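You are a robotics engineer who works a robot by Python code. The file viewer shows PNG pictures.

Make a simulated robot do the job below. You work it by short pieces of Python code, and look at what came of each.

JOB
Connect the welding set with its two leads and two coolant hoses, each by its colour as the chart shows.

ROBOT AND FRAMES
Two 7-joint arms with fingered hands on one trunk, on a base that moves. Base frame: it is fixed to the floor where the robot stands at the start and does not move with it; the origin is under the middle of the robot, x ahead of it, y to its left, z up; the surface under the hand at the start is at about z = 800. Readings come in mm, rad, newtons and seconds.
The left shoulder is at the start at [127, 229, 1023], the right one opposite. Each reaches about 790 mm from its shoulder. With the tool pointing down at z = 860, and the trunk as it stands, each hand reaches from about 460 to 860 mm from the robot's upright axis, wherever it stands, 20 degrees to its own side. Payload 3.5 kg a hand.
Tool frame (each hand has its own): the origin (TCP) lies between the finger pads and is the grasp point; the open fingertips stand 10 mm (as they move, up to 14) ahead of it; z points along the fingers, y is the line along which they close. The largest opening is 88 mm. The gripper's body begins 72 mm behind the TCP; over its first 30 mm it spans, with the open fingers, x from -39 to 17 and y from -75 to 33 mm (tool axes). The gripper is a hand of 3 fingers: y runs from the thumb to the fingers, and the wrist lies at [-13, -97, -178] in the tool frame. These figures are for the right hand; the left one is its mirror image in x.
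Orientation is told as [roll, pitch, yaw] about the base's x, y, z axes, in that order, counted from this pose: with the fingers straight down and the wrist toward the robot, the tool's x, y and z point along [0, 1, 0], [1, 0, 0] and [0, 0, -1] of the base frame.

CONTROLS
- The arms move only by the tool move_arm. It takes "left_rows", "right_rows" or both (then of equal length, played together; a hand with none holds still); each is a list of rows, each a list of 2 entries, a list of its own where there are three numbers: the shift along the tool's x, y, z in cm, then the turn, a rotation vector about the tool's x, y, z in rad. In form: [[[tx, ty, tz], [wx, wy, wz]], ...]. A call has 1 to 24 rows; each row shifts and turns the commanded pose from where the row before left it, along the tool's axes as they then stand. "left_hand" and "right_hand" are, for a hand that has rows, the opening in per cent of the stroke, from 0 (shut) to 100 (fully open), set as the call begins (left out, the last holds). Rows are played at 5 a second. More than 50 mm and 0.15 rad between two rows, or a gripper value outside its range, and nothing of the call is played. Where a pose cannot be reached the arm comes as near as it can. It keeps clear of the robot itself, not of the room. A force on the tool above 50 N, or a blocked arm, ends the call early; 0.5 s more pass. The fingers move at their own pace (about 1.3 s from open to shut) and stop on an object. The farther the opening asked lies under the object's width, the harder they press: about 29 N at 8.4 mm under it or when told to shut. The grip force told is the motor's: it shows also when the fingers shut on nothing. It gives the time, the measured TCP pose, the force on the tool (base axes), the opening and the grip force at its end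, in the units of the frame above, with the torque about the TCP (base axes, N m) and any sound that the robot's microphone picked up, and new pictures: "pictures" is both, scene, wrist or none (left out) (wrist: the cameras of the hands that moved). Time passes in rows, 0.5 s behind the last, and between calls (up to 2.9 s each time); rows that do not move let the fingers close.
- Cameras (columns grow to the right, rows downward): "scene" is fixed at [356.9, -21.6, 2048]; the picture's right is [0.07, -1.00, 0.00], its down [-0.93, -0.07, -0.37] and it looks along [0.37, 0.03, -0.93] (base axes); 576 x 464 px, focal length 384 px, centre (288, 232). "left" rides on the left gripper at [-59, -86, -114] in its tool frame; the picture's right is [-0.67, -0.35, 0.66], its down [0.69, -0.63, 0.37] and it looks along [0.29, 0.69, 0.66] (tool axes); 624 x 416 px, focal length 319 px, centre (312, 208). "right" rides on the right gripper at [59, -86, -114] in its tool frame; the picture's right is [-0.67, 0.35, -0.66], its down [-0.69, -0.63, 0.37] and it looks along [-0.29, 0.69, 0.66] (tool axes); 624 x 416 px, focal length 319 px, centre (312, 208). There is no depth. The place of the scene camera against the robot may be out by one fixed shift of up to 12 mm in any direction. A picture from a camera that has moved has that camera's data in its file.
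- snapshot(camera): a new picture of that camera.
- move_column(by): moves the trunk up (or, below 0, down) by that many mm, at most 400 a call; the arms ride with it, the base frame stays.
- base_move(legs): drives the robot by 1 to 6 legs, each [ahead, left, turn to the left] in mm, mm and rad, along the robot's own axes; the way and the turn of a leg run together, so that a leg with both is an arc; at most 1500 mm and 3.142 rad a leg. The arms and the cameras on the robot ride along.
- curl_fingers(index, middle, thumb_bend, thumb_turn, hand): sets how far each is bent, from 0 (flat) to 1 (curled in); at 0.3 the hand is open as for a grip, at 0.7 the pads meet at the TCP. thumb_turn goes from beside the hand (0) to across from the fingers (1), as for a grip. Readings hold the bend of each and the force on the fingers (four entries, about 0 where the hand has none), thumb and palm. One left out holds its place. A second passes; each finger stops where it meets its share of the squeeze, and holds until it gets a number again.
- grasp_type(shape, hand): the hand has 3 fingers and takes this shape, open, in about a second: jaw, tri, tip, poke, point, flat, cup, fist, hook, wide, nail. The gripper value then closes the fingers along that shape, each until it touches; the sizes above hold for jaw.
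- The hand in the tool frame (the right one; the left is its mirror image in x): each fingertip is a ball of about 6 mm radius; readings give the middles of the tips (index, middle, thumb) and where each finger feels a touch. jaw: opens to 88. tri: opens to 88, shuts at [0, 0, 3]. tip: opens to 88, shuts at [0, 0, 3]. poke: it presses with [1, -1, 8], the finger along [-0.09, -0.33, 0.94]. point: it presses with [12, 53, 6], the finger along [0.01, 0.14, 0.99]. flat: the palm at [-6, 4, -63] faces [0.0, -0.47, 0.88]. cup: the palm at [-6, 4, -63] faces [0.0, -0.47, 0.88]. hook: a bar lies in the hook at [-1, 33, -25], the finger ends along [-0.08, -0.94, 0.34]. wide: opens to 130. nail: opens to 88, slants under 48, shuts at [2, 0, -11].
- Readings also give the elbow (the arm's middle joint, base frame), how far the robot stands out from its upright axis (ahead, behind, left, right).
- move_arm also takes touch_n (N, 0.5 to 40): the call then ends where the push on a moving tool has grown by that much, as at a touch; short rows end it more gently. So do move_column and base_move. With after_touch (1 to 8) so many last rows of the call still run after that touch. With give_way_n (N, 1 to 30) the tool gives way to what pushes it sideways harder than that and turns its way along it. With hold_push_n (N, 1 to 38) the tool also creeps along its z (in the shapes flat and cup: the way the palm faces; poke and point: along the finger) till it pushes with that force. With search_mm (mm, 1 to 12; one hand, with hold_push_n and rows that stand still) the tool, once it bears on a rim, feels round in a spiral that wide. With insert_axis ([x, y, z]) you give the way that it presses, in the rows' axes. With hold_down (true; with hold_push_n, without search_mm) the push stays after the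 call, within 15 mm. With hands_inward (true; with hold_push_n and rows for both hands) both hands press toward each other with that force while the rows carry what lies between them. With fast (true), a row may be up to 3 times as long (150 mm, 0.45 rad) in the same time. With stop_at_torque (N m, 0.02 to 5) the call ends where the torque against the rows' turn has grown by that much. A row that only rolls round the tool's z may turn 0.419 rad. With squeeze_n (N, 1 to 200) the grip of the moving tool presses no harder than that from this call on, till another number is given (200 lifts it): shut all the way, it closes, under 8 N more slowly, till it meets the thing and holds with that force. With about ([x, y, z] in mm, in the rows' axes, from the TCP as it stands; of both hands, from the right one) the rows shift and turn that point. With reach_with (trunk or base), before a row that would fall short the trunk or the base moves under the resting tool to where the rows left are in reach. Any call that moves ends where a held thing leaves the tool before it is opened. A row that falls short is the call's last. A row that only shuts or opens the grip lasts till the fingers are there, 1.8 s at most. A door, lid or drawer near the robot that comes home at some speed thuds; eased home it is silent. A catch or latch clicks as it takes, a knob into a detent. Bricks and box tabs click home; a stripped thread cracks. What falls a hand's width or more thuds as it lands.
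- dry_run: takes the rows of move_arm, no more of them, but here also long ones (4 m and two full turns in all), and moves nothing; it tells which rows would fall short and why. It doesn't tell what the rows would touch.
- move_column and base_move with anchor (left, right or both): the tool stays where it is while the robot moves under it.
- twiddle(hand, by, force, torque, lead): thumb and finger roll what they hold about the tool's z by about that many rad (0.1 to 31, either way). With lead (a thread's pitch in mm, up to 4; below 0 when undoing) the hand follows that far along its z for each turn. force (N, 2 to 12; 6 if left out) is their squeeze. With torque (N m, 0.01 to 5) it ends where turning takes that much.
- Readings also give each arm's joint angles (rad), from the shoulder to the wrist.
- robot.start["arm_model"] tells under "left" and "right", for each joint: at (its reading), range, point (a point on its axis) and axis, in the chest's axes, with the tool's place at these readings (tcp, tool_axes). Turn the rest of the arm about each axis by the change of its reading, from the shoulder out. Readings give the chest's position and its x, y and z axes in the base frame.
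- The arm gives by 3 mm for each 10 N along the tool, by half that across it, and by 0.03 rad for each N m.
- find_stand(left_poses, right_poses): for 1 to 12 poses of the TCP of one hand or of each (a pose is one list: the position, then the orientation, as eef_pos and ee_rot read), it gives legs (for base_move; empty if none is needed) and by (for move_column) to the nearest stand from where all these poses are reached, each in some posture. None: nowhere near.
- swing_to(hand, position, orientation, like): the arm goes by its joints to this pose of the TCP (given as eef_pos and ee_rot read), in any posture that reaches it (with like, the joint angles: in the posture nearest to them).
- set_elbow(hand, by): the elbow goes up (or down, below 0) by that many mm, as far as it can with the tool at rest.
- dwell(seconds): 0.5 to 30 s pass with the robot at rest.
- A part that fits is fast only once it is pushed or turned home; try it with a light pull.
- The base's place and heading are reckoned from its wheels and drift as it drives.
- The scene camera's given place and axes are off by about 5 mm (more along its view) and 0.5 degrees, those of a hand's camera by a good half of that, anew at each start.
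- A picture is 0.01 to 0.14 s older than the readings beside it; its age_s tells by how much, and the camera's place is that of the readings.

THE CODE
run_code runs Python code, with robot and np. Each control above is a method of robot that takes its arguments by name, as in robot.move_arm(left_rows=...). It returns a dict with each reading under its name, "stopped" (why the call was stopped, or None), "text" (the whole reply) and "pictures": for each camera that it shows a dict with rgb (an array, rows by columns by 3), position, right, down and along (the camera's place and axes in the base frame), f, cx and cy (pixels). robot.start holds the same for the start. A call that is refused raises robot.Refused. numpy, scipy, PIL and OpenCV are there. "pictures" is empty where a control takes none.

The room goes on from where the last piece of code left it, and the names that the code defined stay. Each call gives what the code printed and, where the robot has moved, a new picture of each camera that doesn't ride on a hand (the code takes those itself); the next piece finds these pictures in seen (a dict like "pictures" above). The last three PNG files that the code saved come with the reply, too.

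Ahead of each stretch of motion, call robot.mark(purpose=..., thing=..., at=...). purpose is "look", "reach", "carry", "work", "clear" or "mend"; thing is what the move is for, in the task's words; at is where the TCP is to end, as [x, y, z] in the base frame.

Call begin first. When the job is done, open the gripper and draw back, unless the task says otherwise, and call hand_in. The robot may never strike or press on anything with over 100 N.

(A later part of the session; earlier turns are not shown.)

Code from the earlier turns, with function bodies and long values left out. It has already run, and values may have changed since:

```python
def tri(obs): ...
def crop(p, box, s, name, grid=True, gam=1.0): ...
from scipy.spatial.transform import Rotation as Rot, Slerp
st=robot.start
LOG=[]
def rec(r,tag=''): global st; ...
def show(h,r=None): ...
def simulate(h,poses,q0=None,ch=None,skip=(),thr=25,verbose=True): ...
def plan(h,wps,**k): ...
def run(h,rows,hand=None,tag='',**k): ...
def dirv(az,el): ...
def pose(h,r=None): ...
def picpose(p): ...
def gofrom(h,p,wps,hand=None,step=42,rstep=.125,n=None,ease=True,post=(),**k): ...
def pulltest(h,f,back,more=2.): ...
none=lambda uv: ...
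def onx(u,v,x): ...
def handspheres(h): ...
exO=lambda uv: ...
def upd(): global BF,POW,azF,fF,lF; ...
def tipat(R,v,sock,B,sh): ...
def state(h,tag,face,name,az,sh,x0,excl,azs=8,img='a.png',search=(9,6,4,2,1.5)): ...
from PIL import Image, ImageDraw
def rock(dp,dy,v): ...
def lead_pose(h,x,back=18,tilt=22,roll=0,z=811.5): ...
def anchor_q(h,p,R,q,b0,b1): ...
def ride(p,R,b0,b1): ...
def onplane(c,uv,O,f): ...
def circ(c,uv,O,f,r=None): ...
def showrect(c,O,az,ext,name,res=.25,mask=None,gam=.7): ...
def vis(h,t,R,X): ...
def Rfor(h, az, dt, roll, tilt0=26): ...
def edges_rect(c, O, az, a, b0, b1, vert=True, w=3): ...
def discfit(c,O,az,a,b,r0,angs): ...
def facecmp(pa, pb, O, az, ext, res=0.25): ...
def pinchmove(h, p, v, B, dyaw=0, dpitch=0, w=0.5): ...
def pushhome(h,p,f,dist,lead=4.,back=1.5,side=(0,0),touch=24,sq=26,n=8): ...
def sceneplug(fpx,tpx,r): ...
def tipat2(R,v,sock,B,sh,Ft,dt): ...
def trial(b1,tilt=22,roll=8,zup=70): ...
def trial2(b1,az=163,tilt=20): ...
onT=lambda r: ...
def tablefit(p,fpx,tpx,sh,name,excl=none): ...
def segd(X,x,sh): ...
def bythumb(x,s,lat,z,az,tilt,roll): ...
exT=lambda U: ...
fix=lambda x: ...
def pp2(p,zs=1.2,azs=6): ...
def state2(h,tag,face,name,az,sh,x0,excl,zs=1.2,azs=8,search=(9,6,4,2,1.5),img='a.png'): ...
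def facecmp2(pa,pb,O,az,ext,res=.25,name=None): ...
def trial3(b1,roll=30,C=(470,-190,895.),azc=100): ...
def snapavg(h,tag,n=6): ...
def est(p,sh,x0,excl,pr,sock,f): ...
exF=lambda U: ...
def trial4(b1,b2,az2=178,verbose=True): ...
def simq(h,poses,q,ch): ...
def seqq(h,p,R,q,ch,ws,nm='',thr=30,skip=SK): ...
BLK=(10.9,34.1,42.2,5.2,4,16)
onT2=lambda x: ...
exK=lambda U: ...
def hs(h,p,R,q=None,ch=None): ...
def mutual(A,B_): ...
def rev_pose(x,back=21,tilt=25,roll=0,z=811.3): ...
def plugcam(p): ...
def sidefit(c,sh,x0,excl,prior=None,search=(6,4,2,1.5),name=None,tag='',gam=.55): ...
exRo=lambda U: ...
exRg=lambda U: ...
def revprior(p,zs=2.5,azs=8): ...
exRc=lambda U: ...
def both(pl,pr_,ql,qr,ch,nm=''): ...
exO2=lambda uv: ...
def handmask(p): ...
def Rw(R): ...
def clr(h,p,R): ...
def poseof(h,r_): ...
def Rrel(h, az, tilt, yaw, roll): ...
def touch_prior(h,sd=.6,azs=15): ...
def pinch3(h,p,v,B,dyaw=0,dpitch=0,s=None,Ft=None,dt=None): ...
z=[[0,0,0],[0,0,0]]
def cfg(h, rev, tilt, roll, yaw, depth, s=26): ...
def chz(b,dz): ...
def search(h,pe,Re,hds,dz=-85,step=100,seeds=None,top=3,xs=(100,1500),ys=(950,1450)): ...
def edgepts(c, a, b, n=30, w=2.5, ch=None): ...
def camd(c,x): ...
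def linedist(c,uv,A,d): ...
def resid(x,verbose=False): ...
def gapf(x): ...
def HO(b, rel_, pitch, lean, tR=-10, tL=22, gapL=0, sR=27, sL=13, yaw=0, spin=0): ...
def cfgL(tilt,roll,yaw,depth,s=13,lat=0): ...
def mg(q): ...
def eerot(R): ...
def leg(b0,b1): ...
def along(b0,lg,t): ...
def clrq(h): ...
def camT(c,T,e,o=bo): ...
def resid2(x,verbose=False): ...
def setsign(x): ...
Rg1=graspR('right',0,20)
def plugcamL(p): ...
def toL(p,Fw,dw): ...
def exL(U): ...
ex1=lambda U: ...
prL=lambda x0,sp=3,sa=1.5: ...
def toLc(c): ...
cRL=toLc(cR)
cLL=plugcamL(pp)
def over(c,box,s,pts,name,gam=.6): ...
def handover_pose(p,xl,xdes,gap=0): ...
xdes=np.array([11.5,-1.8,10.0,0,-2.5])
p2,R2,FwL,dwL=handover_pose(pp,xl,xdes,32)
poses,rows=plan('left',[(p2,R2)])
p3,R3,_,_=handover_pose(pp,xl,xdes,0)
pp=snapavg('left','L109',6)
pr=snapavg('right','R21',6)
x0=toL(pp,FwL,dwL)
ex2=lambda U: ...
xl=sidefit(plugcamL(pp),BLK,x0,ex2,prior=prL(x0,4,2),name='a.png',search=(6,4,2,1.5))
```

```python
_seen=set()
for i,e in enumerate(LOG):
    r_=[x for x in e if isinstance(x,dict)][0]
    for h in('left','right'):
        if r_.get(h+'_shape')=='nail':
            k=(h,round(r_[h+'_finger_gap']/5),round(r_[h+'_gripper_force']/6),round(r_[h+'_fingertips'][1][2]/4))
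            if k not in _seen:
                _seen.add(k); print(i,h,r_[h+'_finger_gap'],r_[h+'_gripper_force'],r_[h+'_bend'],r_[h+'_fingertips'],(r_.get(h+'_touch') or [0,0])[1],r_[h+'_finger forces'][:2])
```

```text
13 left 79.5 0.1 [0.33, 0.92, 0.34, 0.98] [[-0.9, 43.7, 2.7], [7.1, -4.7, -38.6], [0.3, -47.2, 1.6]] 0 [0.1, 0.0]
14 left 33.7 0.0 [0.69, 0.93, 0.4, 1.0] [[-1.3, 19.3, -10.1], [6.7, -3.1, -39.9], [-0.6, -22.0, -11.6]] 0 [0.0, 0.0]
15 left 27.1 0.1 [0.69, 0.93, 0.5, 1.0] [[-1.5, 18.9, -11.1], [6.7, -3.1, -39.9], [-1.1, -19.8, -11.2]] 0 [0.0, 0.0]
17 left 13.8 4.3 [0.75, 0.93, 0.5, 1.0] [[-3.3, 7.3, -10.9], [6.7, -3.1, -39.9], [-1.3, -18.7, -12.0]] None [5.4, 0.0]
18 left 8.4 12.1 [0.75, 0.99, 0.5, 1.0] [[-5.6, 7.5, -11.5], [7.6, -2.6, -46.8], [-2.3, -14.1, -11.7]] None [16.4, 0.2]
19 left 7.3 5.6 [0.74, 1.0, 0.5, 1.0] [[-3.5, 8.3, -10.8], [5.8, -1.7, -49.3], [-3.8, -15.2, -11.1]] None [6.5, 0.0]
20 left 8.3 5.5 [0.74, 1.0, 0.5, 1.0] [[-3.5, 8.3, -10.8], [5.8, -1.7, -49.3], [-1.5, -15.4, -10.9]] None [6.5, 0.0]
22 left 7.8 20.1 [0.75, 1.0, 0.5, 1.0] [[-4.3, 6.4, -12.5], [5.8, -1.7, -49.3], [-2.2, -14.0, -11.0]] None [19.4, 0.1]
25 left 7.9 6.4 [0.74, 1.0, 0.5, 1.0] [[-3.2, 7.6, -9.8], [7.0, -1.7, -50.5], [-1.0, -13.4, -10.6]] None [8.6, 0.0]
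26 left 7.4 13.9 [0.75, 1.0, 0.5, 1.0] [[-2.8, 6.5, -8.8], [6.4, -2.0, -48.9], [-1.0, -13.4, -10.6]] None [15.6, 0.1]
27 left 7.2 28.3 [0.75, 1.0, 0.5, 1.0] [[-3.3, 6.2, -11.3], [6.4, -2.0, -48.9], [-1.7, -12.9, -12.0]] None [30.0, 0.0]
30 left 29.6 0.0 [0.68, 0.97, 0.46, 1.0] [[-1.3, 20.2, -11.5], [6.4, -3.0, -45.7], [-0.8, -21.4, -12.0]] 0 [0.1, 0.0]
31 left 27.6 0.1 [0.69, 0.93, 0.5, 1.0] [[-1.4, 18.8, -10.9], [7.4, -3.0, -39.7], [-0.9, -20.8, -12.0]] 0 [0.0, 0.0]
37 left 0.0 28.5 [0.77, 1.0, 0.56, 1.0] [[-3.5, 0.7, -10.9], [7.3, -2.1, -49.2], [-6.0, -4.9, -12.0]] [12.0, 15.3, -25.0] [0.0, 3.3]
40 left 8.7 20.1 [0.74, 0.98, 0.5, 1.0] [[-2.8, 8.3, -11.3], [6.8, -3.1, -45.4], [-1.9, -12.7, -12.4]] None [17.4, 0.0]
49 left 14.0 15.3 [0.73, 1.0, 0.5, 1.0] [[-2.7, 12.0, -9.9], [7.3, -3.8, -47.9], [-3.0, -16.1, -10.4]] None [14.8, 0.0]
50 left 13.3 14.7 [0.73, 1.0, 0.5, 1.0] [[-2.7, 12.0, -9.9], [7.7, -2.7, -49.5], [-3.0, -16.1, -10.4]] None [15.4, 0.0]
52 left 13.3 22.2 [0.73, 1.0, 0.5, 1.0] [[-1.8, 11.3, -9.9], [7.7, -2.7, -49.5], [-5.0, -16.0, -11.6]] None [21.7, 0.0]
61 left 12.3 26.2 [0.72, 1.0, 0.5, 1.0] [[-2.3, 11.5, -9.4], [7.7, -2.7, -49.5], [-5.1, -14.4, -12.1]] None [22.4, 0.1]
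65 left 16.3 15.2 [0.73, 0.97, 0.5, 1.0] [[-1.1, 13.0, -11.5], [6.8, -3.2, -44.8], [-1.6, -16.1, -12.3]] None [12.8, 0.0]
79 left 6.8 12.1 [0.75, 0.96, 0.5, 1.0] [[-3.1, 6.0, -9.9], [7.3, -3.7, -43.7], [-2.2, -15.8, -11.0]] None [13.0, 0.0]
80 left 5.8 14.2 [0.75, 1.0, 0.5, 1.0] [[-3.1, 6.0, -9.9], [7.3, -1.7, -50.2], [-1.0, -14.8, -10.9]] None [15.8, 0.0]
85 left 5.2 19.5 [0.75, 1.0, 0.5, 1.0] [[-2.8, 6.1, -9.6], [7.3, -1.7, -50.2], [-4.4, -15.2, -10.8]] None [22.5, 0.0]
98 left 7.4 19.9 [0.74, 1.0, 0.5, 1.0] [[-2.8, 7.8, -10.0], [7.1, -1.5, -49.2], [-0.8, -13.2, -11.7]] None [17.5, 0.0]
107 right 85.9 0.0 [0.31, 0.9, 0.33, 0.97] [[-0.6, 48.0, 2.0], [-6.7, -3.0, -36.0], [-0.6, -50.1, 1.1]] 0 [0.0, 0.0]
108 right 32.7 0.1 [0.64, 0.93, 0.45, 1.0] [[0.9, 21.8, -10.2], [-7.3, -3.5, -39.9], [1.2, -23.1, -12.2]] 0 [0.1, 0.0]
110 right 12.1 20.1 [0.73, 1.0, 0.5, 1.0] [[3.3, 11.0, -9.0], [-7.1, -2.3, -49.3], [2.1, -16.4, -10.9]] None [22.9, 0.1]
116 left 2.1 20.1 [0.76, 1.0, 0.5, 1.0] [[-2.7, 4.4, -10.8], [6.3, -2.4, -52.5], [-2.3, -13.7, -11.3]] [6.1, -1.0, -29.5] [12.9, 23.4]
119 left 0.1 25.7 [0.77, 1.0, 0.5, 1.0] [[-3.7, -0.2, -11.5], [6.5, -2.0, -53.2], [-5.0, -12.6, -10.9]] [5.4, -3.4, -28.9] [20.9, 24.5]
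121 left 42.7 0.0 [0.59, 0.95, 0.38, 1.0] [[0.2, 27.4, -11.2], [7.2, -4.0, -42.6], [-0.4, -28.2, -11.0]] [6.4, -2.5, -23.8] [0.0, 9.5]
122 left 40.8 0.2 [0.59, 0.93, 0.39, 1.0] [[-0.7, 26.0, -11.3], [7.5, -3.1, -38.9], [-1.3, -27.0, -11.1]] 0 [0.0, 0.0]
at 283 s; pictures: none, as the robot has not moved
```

```python
r=rec(robot.curl_fingers(middle=1.0,hand='left'),''); show('left'); print(st['left_bend'],st['left_shape'])
if st['left_fingertips'][1][2]<-46:
    xdes=np.array([11.5,-1.0,10.3,0.8,-2.8])
    p3,R3,FwL,dwL=handover_pose(pp,xl+[0,0,.3,0,0],xdes,0); print(p3-picpose(pp)[0])
    r=gofrom('left',pp,[(p3,R3)],n=4,touch_n=4)
    pp=snapavg('left','L110',6); pr=snapavg('right','R22',6)
    x0=toL(pp,FwL,dwL); print(x0,pp['tips']@Rg1.T)
    ex3=lambda U:(np.hypot(U[:,0]-324,U[:,1]-298)<20)|(U[:,1]>292)|(U[:,0]<285)
    xl=sidefit(plugcamL(pp),BLK,x0,ex3,prior=prL(x0,2.5,2),name='a.png',search=(6,4,2,1.5))
    crop(pr,(170,150,400,400),4,'b.png',gam=.6)
```

```text
t 286.2 stopped None | pos [837.0, 754.8, 1214.2] rot [-1.781, 0.688, -0.676] F [-0.5, 0.3, 0.2] T [0.02, 0.03, 0.01] gap 26.1 grip 0.0
  tips [[-1.1, 20.1, -11.3], [7.5, -6.1, -49.5], [-2.1, -20.3, -11.0]] ff [0.0, 0.0, 0.0, 0.1, 0.1, 0.1] q [2.367, 1.155, -1.316, 1.88, -1.843, 0.66, -0.346] elbow [948.1, 1221.8, 1172.2] chest [500.2, 1089.5, 1002.9]
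  extra {'left_mean force': [0.14, -0.41, 0.0], 'right_mean force': [-0.57, 0.23, -0.84], 'right_touch': [[2.0, 7.6, -8.8], None, [2.1, -13.2, -11.4]]}
[0.67, 1.0, 0.5, 1.0] fingers
[-24.   -24.61  -3.73]
t 288.3 stopped stopped in row 4 (left hand): the force on the tool changed by as much as was asked (hand on the other arm); the commanded pose now lies on the row's line, as far along as the tool got | pos [815.8, 732.0, 1210.8] rot [-1.781, 0.688, -0.676] F [0.3, -0.3, -0.5] T [0.0, 0.01, 0.04] gap 26.1 grip 0.2
  tips [[-1.1, 20.1, -11.3], [7.5, -6.1, -49.5], [-2.1, -20.3, -11.0]] ff [0.0, 0.0, 0.1, 0.0, 0.1, 0.0] q [2.402, 1.072, -1.349, 1.852, -1.934, 0.66, -0.236] elbow [939.5, 1197.4, 1182.1] chest [500.3, 1089.4, 1002.5]
  extra {'right_touch': [[2.4, 7.7, -9.1], None, [2.2, -12.9, -10.6]], "left joints allow a turn about the tool's z of": [0.524, -4.887], 'stopped in row 4 (left hand)': "the force on the tool changed by as much as was asked (hand on the other arm); the commanded pose now lies on the row's line, as far along as the tool got"}
  touch(plug frame) [None, None, None] tips [[-4.9, -20.1, 10.2], [-9.9, 6.1, 49.1], [-5.7, 20.3, 9.6]]
[12.61 -1.98  5.62  0.83 -3.08] [[ -2.83  20.1   10.99]
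 [-23.98  -6.1   43.95]
 [ -1.79 -20.3   11.05]]
 x [12.46 -2.13  7.78  5.5   0.03] sd [0.2  0.74 1.02 1.38 1.63] cost 8.3 n 33 tip [28.39 -0.6   7.79]
at 288 s; pictures: scene, a.png, b.png
```

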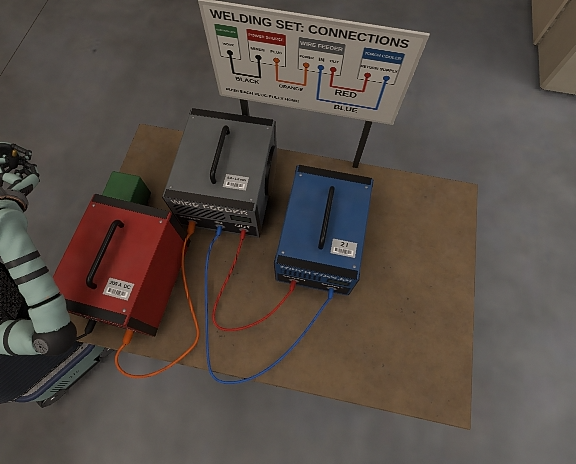

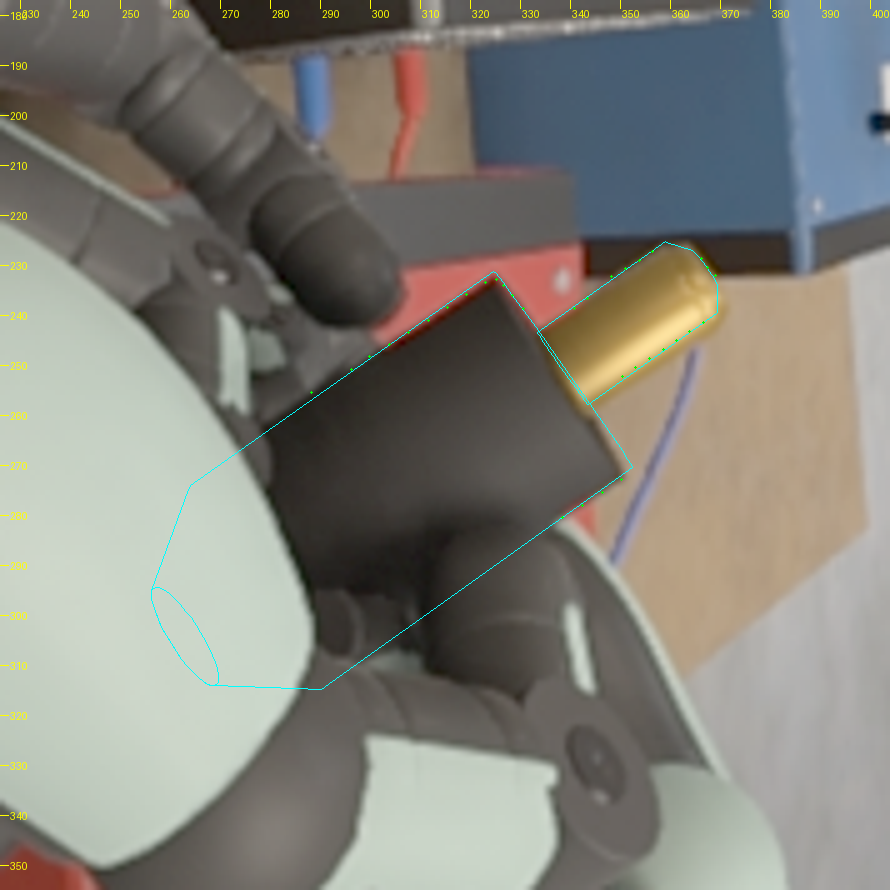

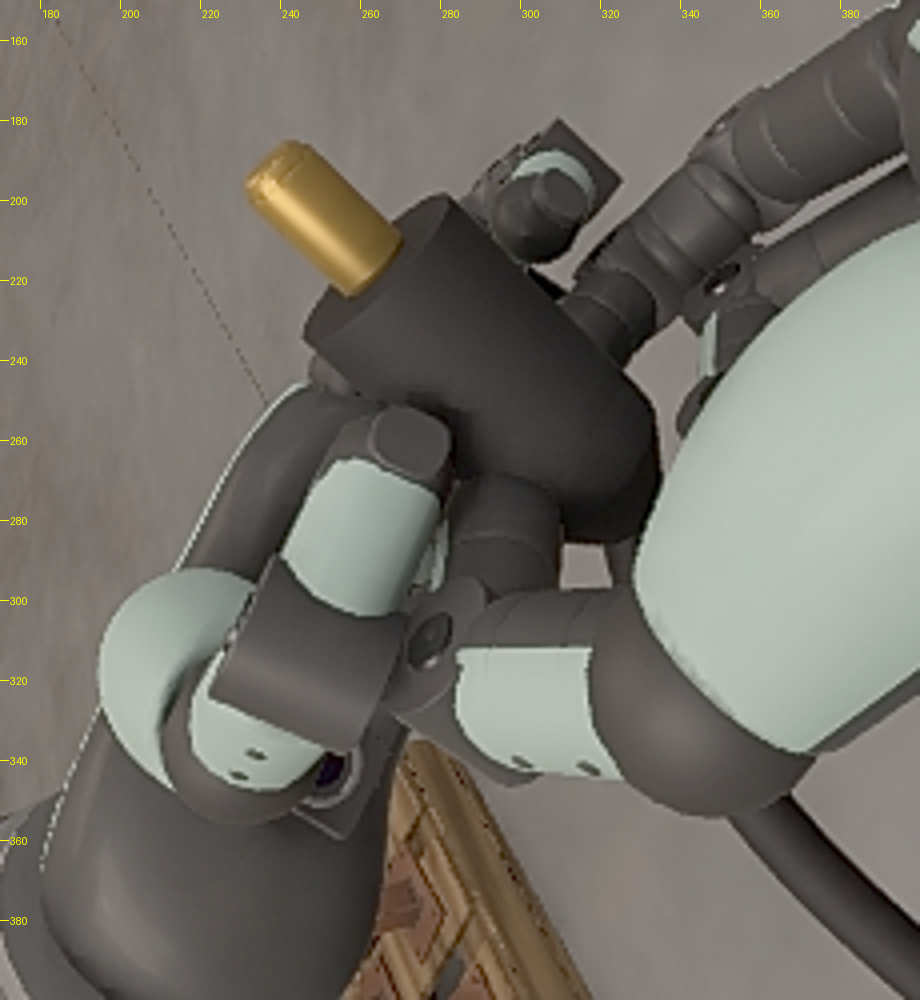

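```python
t,R=picpose(pp); Bp=R@Rg1.T; piv=t+Bp@np.array([-2,-3.5,8.5]); Q=Rot.from_rotvec(Bp[:,0]*np.radians(-7)).as_matrix()
p3=piv+Q@(t-piv)+Bp@np.array([1.2,-.8,-2.8]); R3=Q@R
r=gofrom('left',pp,[(p3,R3)],n=2,touch_n=4)
pp=snapavg('left','L111',6); pr=snapavg('right','R23',6)
x0=toL(pp,FwL,dwL); print(x0,pp['tips']@Rg1.T)
xl=sidefit(plugcamL(pp),BLK,x0,ex3,prior=prL(x0,2.5,2),name='a.png',search=(6,4,2,1.5))
crop(pr,(200,150,380,360),5,'b.png',gam=.6)
```

```text
t 289.4 stopped stopped in row 2 (left hand): the force on the tool changed by as much as was asked (hand on the other arm); the commanded pose now lies on the row's line, as far along as the tool got | pos [815.9, 730.3, 1211.9] rot [-1.827, 0.693, -0.759] F [0.4, 0.7, 0.7] T [0.01, 0.0, 0.0] gap 26.1 grip 0.0
  tips [[-1.1, 20.1, -11.3], [7.5, -6.1, -49.5], [-2.1, -20.3, -11.0]] ff [0.1, 0.0, 0.0, 0.1, 0.3, 0.0] q [2.356, 1.073, -1.319, 1.843, -1.876, 0.595, -0.278] elbow [947.1, 1195.7, 1171.9] chest [499.8, 1089.5, 1002.6]
  extra {'left_touch': [None, [10.6, 16.9, -20.8], None], 'right_touch': [[2.4, 9.0, -10.3], None, [2.1, -12.7, -11.8]], "left joints allow a turn about the tool's z of": [0.524, -4.189], 'stopped in row 2 (left hand)': "the force on the tool changed by as much as was asked (hand on the other arm); the commanded pose now lies on the row's line, as far along as the tool got"}
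  touch(plug frame) [None, [2.8, -16.9, 23.2], None] tips [[-4.9, -20.1, 10.2], [-9.9, 6.1, 49.1], [-5.7, 20.3, 9.6]]
[12.69 -0.57  6.97  1.26 -2.77] [[ -2.83  20.1   10.99]
 [-23.98  -6.1   43.95]
 [ -1.79 -20.3   11.05]]
 x [12.33 -1.6   6.71  6.16 -1.23] sd [0.2  0.89 1.17 1.21 1.44] cost 8.4 n 38 tip [28.23  0.12  6.36]
at 289 s; pictures: scene, a.png, b.png
```

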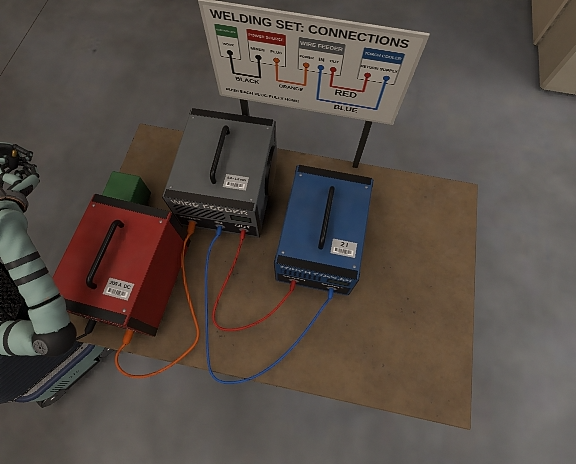

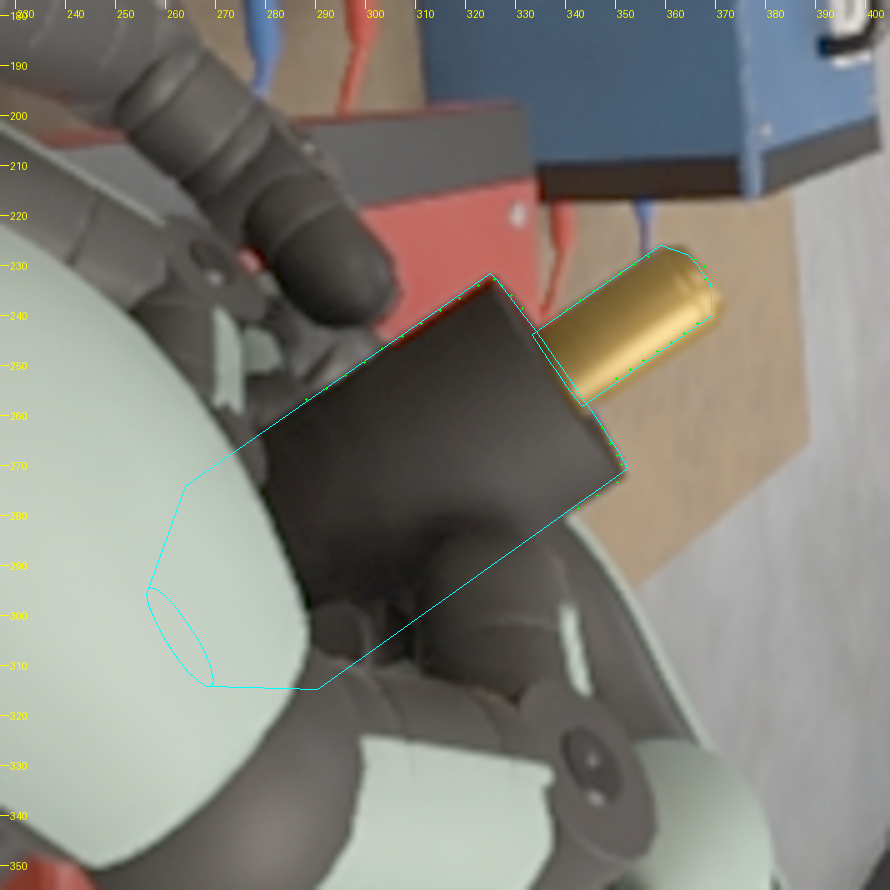

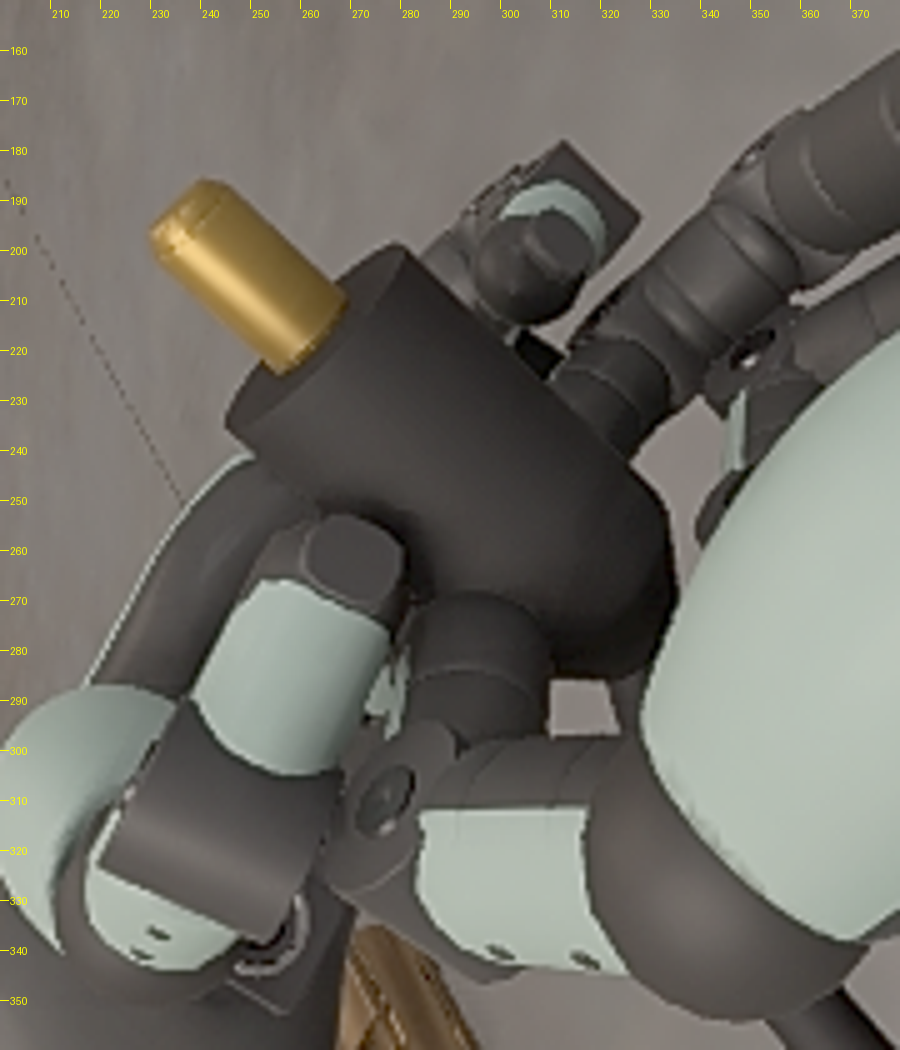

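```python
t,R=picpose(pp); Bp=R@Rg1.T; piv=t+Bp@np.array([-2,-3.,10.]); Q=Rot.from_rotvec(Bp[:,1]*np.radians(11)).as_matrix()
p3=piv+Q@(t-piv)+Bp@np.array([.8,0,-2.9]); R3=Q@R
pm=piv+Rot.from_rotvec(Bp[:,1]*np.radians(6)).apply(t-piv)+Bp@np.array([.6,0,-.6]); Rm=Rot.from_rotvec(Bp[:,1]*np.radians(6)).as_matrix()@R
r=gofrom('left',pp,[(pm,Rm),(p3,R3)],n=4,touch_n=4)
pp=snapavg('left','L112',6); pr=snapavg('right','R24',6)
x0=toL(pp,FwL,dwL); print(x0,pp['tips']@Rg1.T)
xl=sidefit(plugcamL(pp),BLK,x0,ex3,prior=prL(x0,2.5,2),name='a.png',search=(6,4,2,1.5))
print('axis at pinch',xl[:3]+dirv(*xl[3:])*((np.array([-2,-3,10])-xl[:3])@dirv(*xl[3:])))
crop(pr,(200,150,380,360),5,'b.png',gam=.6)
```

```text
t 290.8 stopped None | pos [812.7, 729.7, 1209.5] rot [-1.636, 0.697, -0.759] F [1.0, 2.4, -0.1] T [0.06, 0.0, -0.01] gap 26.4 grip 0.6
  tips [[-1.1, 20.1, -11.3], [7.5, -6.1, -49.5], [-2.1, -20.3, -11.0]] ff [0.1, 0.1, 0.0, 0.1, 0.8, 0.0] q [2.346, 1.035, -1.269, 1.703, -1.491, 0.73, -0.841] elbow [945.8, 1186.0, 1169.5] chest [500.2, 1089.3, 1002.6]
  extra {'left_touch': [None, [9.2, 12.5, -20.7], [-2.8, -15.5, -11.9]], 'right_touch': [[1.9, 8.8, -9.5], None, [1.3, -13.1, -10.4]], "left joints allow a turn about the tool's z of": [0.873, -4.363]}
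  touch(plug frame) [None, [1.6, -12.5, 22.6], [-6.7, 15.5, 10.2]] tips [[-4.9, -20.1, 10.2], [-9.9, 6.1, 49.1], [-5.7, 20.3, 9.6]]
[ 9.83 -2.09 12.    0.9   8.26] [[ -2.83  20.1   10.99]
 [-23.98  -6.1   43.95]
 [ -1.79 -20.3   11.05]]
 x [10.91 -2.76 11.27  2.05 12.87] sd [0.22 0.95 1.2  1.29 1.69] cost 9.8 n 34 tip [26.5  -2.2  14.84]
axis at pinch [-1.63 -3.21  8.41]
at 291 s; pictures: scene, a.png, b.png
```

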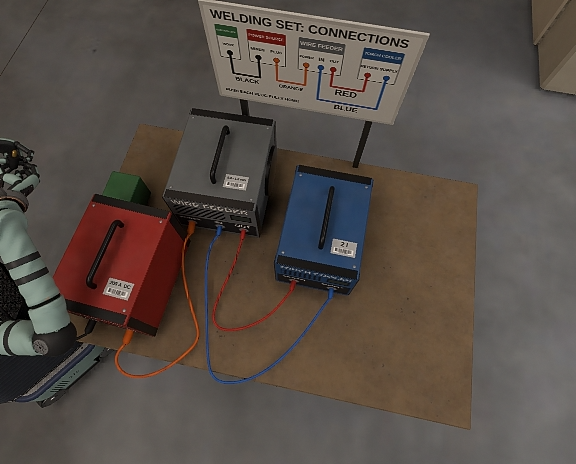

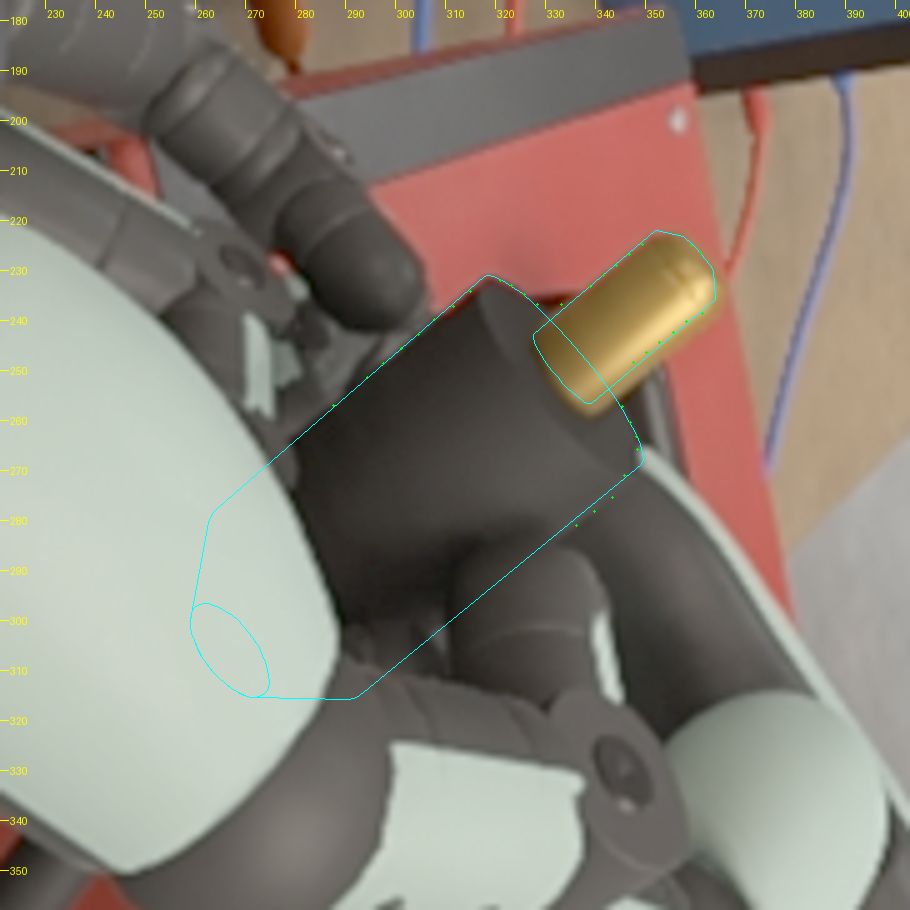

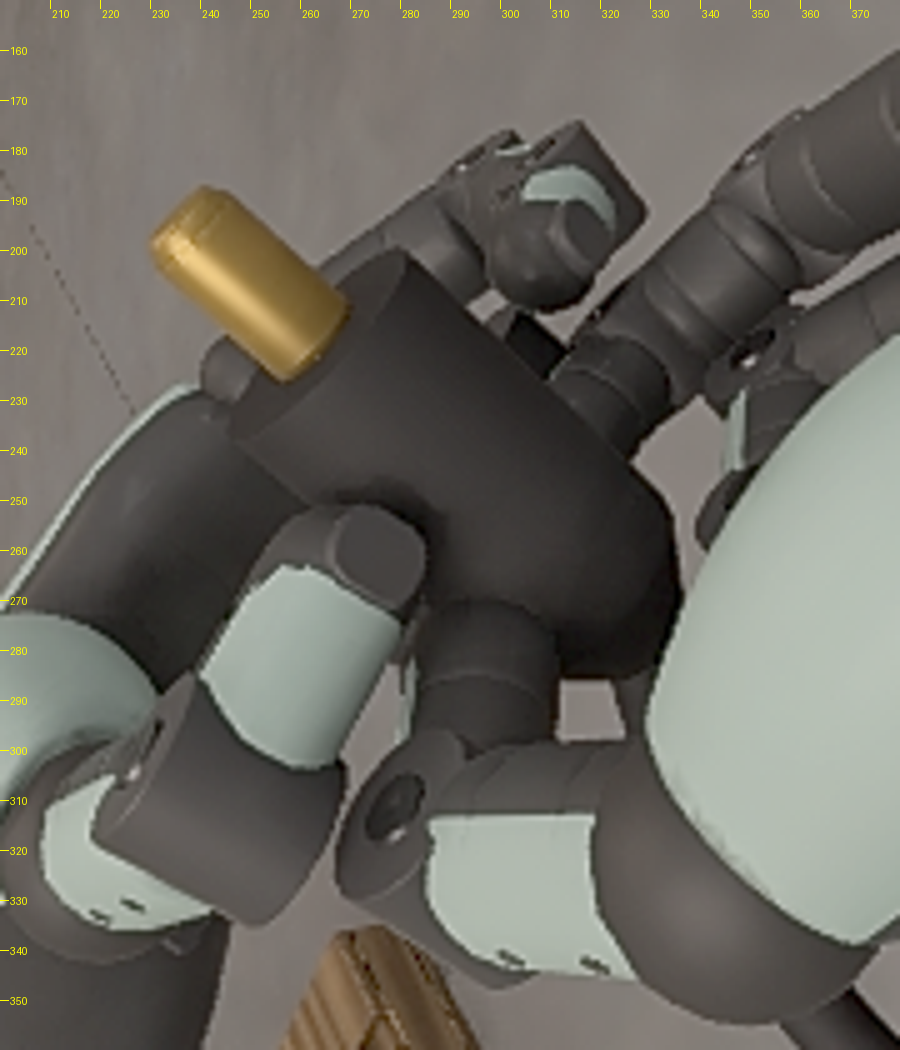

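```python
r=run('left',[z]*4,hand=0,squeeze_n=10)
print(st['left_shape'],st['left_bend'],st['right_wrist_force'],st['right_finger forces'],st['right_fingertips'])
pp=snapavg('left','L113',6); pr=snapavg('right','R25',6)
xl=sidefit(plugcamL(pp),BLK,xl,ex3,prior=prL(xl,2.5,3),name='a.png',search=(6,4,2,1.5))
print('axis at pinch',xl[:3]+dirv(*xl[3:])*((np.array([-2,-3,10])-xl[:3])@dirv(*xl[3:])))
print([None if a is None else Rg1@a for a in st['left_touch']])
crop(pr,(200,150,380,360),5,'b.png',gam=.6)
```

```text
t 292.8 stopped None | pos [813.6, 730.3, 1210.7] rot [-1.637, 0.697, -0.761] F [-0.1, 2.9, 1.7] T [0.05, 0.0, 0.04] gap 16.2 grip 10.1
  tips [[-1.8, 12.5, -11.8], [6.4, -1.8, -47.1], [-2.6, -17.3, -10.6]] ff [9.9, 0.2, 0.0, 0.0, 13.4, 0.0] q [2.346, 1.037, -1.267, 1.705, -1.491, 0.731, -0.843] elbow [945.8, 1186.0, 1169.5] chest [500.3, 1089.2, 1002.5]
  extra {'left_mean force': [1.27, 3.02, 0.67], 'left_touch': [[-2.9, 9.2, -10.6], [10.3, 14.4, -20.3], [-2.5, -12.9, -10.6]], 'right_mean force': [-1.76, -3.23, -1.81], 'right_touch': [[1.4, 8.4, -9.4], None, [1.6, -13.0, -11.0]], "left joints allow a turn about the tool's z of": [0.873, -4.363]}
nail [0.73, 1.0, 0.5, 1.0] [-0.3, -3.0, -2.3] [26.2, 0.0, 0.0, 0.0, 21.9, 0.0] [[1.8, 11.6, -9.6], [-7.1, -2.3, -49.3], [0.5, -16.3, -10.9]]
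 x [10.41 -2.14 11.43  0.87 13.58] sd [0.23 0.96 1.21 1.41 1.68] cost 7.8 n 30 tip [25.97 -1.9  15.19]
axis at pinch [-1.65 -2.32  8.52]
[array([-0.9 ,  9.2 , 10.95]), array([-16.62,  14.4 ,  15.55]), array([ -1.28, -12.9 ,  10.82])]
at 293 s; pictures: scene, a.png, b.png
```

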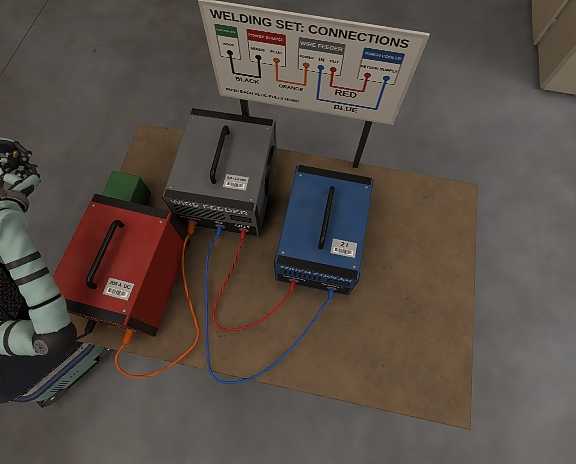

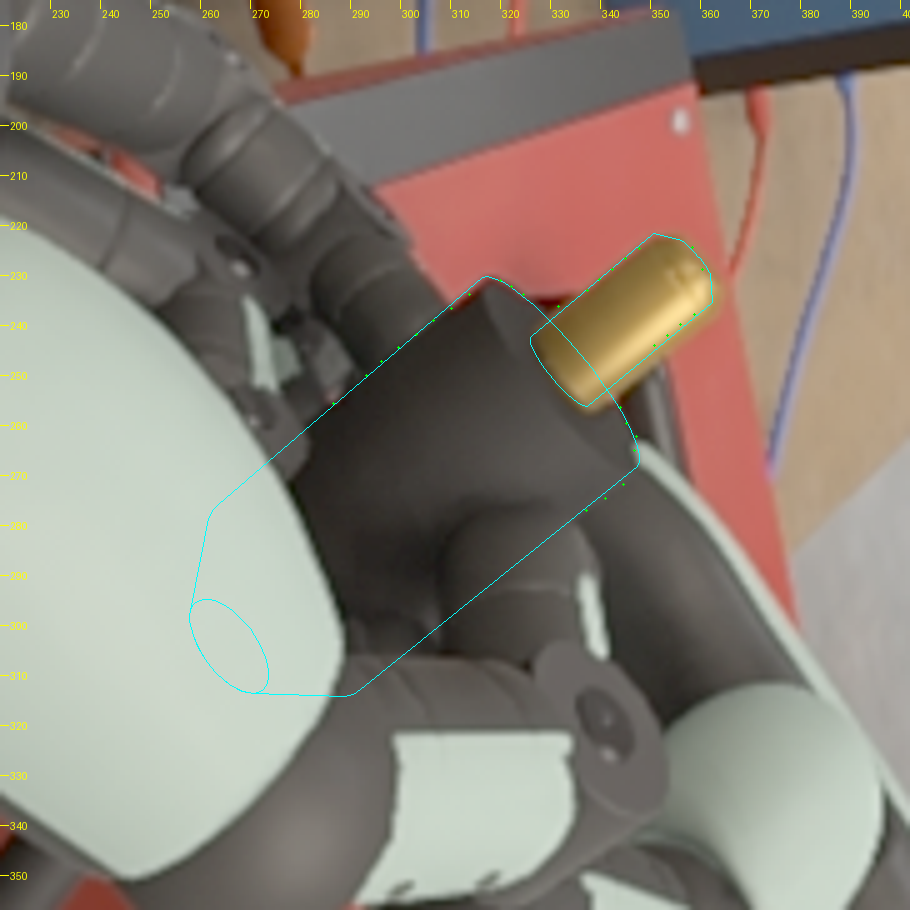

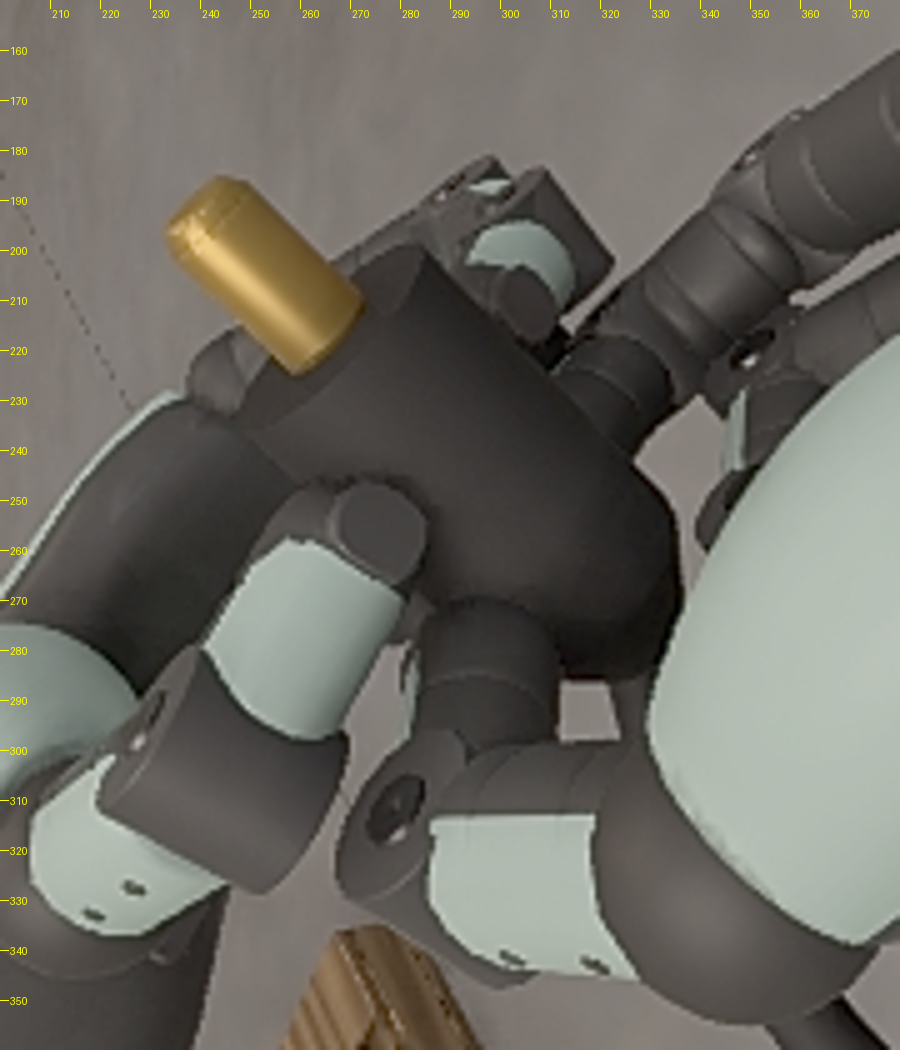

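```python
r=run('left',[z]*2,hand=0,squeeze_n=22)
ok=st['left_gripper_force']>18 and st['left_finger_gap']>10
if ok:
    robot.mark(purpose='clear',thing='right hand lets go of the black lead plug',at=[float(x) for x in pose('right')[0]])
    r=run('right',[z]*2,hand=44); show('left')
pp=snapavg('left','L114',6); pr=snapavg('right','R26',6)
xl=sidefit(plugcamL(pp),BLK,xl,ex3,prior=prL(xl,3,8),name='a.png',search=(10,6,4,2,1.5))
print('axis at pinch',xl[:3]+dirv(*xl[3:])*((np.array([-2,-3,10])-xl[:3])@dirv(*xl[3:])))
print([None if a is None else Rg1@a for a in st['left_touch']])
crop(pr,(200,150,380,360),5,'b.png',gam=.6)
```

```text
t 293.3 stopped None | pos [813.6, 730.2, 1210.7] rot [-1.637, 0.697, -0.761] F [-0.7, 3.7, 1.6] T [0.04, -0.01, 0.06] gap 15.6 grip 21.9
  tips [[-1.8, 12.5, -11.8], [7.2, -1.9, -48.7], [-2.6, -17.3, -10.6]] ff [16.8, 0.0, 0.1, 0.1, 20.5, 0.0] q [2.346, 1.035, -1.267, 1.705, -1.491, 0.731, -0.843] elbow [945.8, 1186.0, 1169.5] chest [500.3, 1089.2, 1002.5]
  extra {'left_mean force': [-0.43, 3.58, 1.77], 'left_touch': [[-1.3, 8.2, -9.9], [9.4, 13.1, -21.5], [-2.3, -12.5, -11.1]], 'right_mean force': [-0.24, -3.52, -2.77], 'right_touch': [[2.2, 9.1, -9.9], None, [1.2, -13.1, -10.6]], "left joints allow a turn about the tool's z of": [0.873, -4.363]}
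t 295.4 stopped None | pos [820.8, 752.8, 1199.4] rot [1.655, 0.703, -0.673] F [-2.5, -1.2, -2.3] T [0.01, 0.04, -0.04] gap 42.6 grip 0.2
  tips [[0.7, 26.7, -11.4], [-7.5, -3.7, -40.1], [0.8, -25.7, -11.3]] ff [0.1, 2.9, 0.0, 0.1, 0.0, 0.0] q [1.806, 1.312, -0.62, 1.92, -1.648, 1.091, -1.011] elbow [419.3, 576.2, 1078.0] chest [500.3, 1089.3, 1002.5]
  extra {'left_mean force': [1.17, 1.77, 0.33], 'left_touch': [[-2.9, 9.3, -10.4], [10.7, 25.6, -21.5], [-0.8, -12.0, -11.6]], 'right_mean force': [-1.63, -2.18, -0.93], 'right_touch': [[2.7, 25.7, -3.2], [-4.9, 2.8, -20.4], None], "right joints allow a turn about the tool's z of": [6.283, -4.887]}
t 295.4 stopped None | pos [813.9, 729.9, 1209.2] rot [-1.636, 0.695, -0.762] F [3.2, 2.0, 0.3] T [-0.02, -0.02, 0.05] gap 14.9 grip 21.6
  tips [[-3.7, 12.6, -9.8], [7.2, -1.9, -48.7], [-0.7, -14.6, -12.7]] ff [21.5, 0.0, 0.0, 0.1, 20.4, 0.1] q [2.344, 1.037, -1.269, 1.705, -1.492, 0.73, -0.843] elbow [945.8, 1186.0, 1169.5] chest [500.3, 1089.3, 1002.5]
  extra {'left_mean force': [1.17, 1.77, 0.33], 'left_touch': [[-2.9, 9.3, -10.4], [10.7, 25.6, -21.5], [-0.8, -12.0, -11.6]], 'right_mean force': [-1.63, -2.18, -0.93], 'right_touch': [[2.7, 25.7, -3.2], [-4.9, 2.8, -20.4], None], "right joints allow a turn about the tool's z of": [6.283, -4.887]}
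 x [13.37 -1.08 10.87 11.75 -6.85] sd [0.19 0.74 0.96 1.14 1.38] cost 9.1 n 33 tip [28.92  2.15  8.96]
axis at pinch [-1.43 -4.16 12.68]
[array([-0.83,  9.3 , 10.76]), array([-17.41,  25.6 ,  16.54]), array([ -3.22, -12.  ,  11.17])]
at 296 s; pictures: scene, a.png, b.png
```

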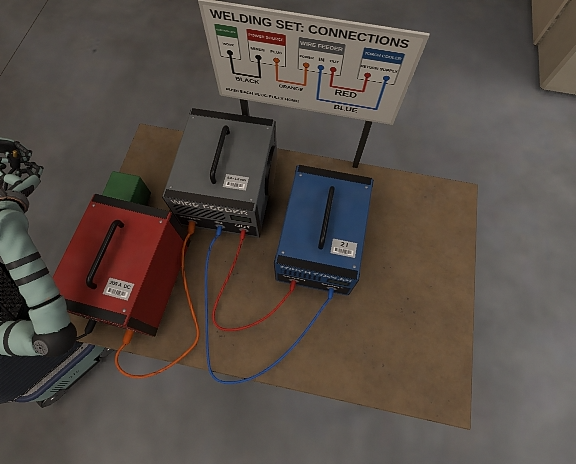

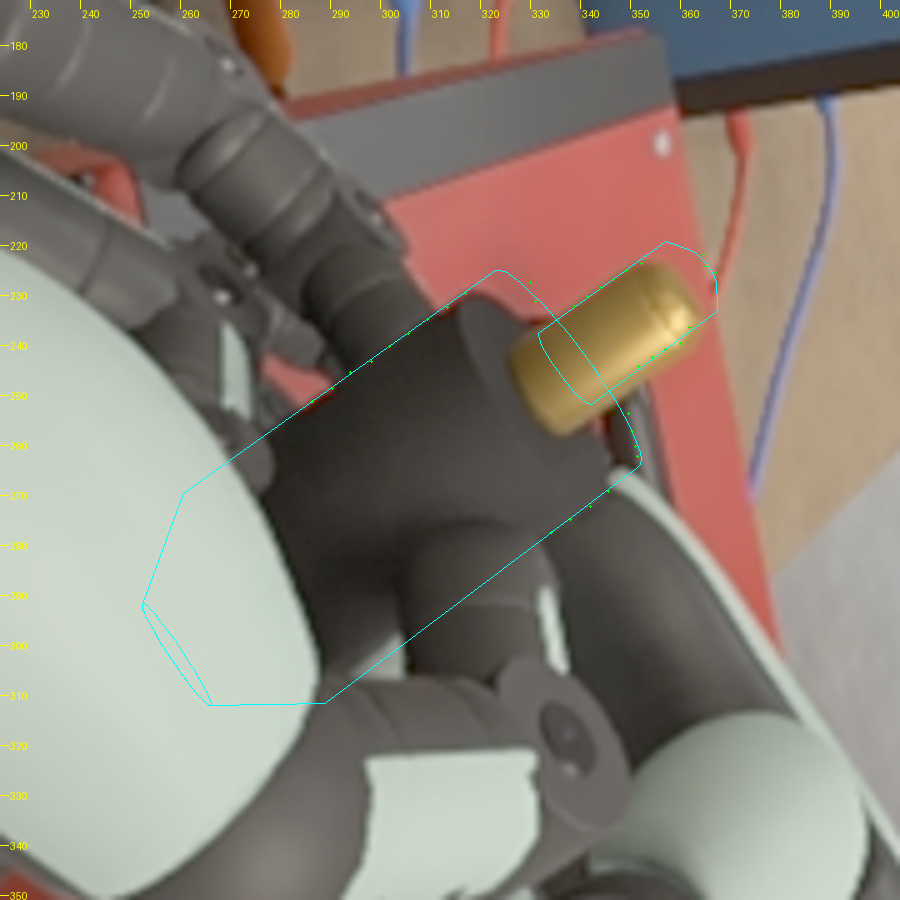

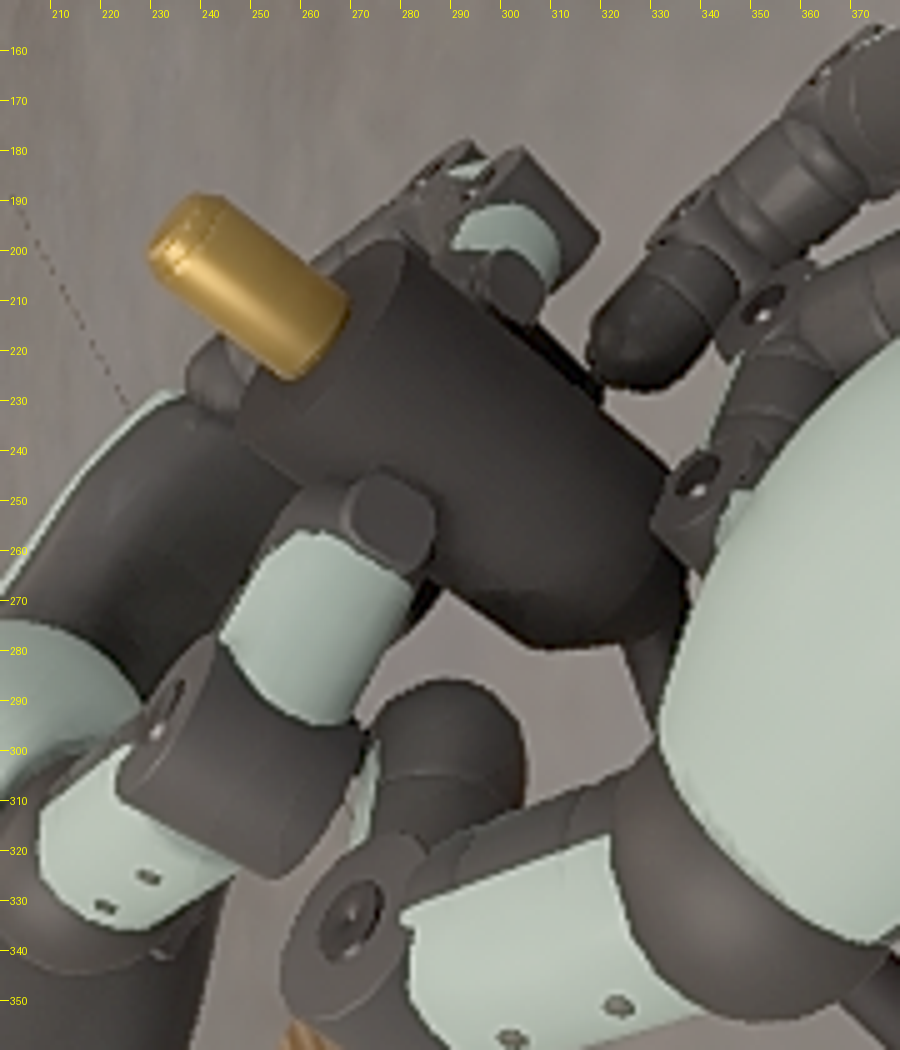

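```python
def priorL(azs=15,zs=1.2):
    T=np.array([st['left_touch'][0],st['left_touch'][2]])@Rg1.T; tp=np.array(st['left_fingertips'])[[0,2]]@Rg1.T; mid=(T.mean(0)+tp.mean(0)+[0,.4,0])/2
    def g(x):
        d=dirv(x[3],x[4]); v=x[:3]+d*((mid-x[:3])@d)-mid; up=dirv(x[3],x[4]+90); return np.array([v@np.cross(up,d)/.7,v@up/zs,x[3]/azs,x[4]/40])
    g.mid=mid; return g
def fitL(p,az,pitch,s=12,name='a.png',search=(4,3,2,1.5),ex=None):
    g=priorL(); x0=np.r_[g.mid+dirv(az,pitch)*s,az,pitch]
    x=sidefit(plugcamL(p),BLK,x0,ex or ex3,prior=g,name=name,search=search); print('   s',((x[:3]-g.mid)@dirv(*x[3:])).round(1),'prior',g(x)); return x
for az,pt in [(-8,12),(-12,10)]: xl=fitL(pp,az,pt)
```

```text
x [  9.47  -3.68  13.89 -10.38  20.28] sd [0.17 0.7  0.91 1.24 1.34] cost 6.5 n 29 tip [24.23 -6.39 19.44]
   s 11.9 prior [-0.88 -1.23 -0.69  0.51]
 x [  9.44  -4.21  14.4  -11.24  20.44] sd [0.15 0.72 0.94 1.15 1.24] cost 8.2 n 31 tip [24.14 -7.13 19.99]
   s 12.2 prior [-1.37 -0.88 -0.75  0.51]
at 296 s; pictures: a.png
```

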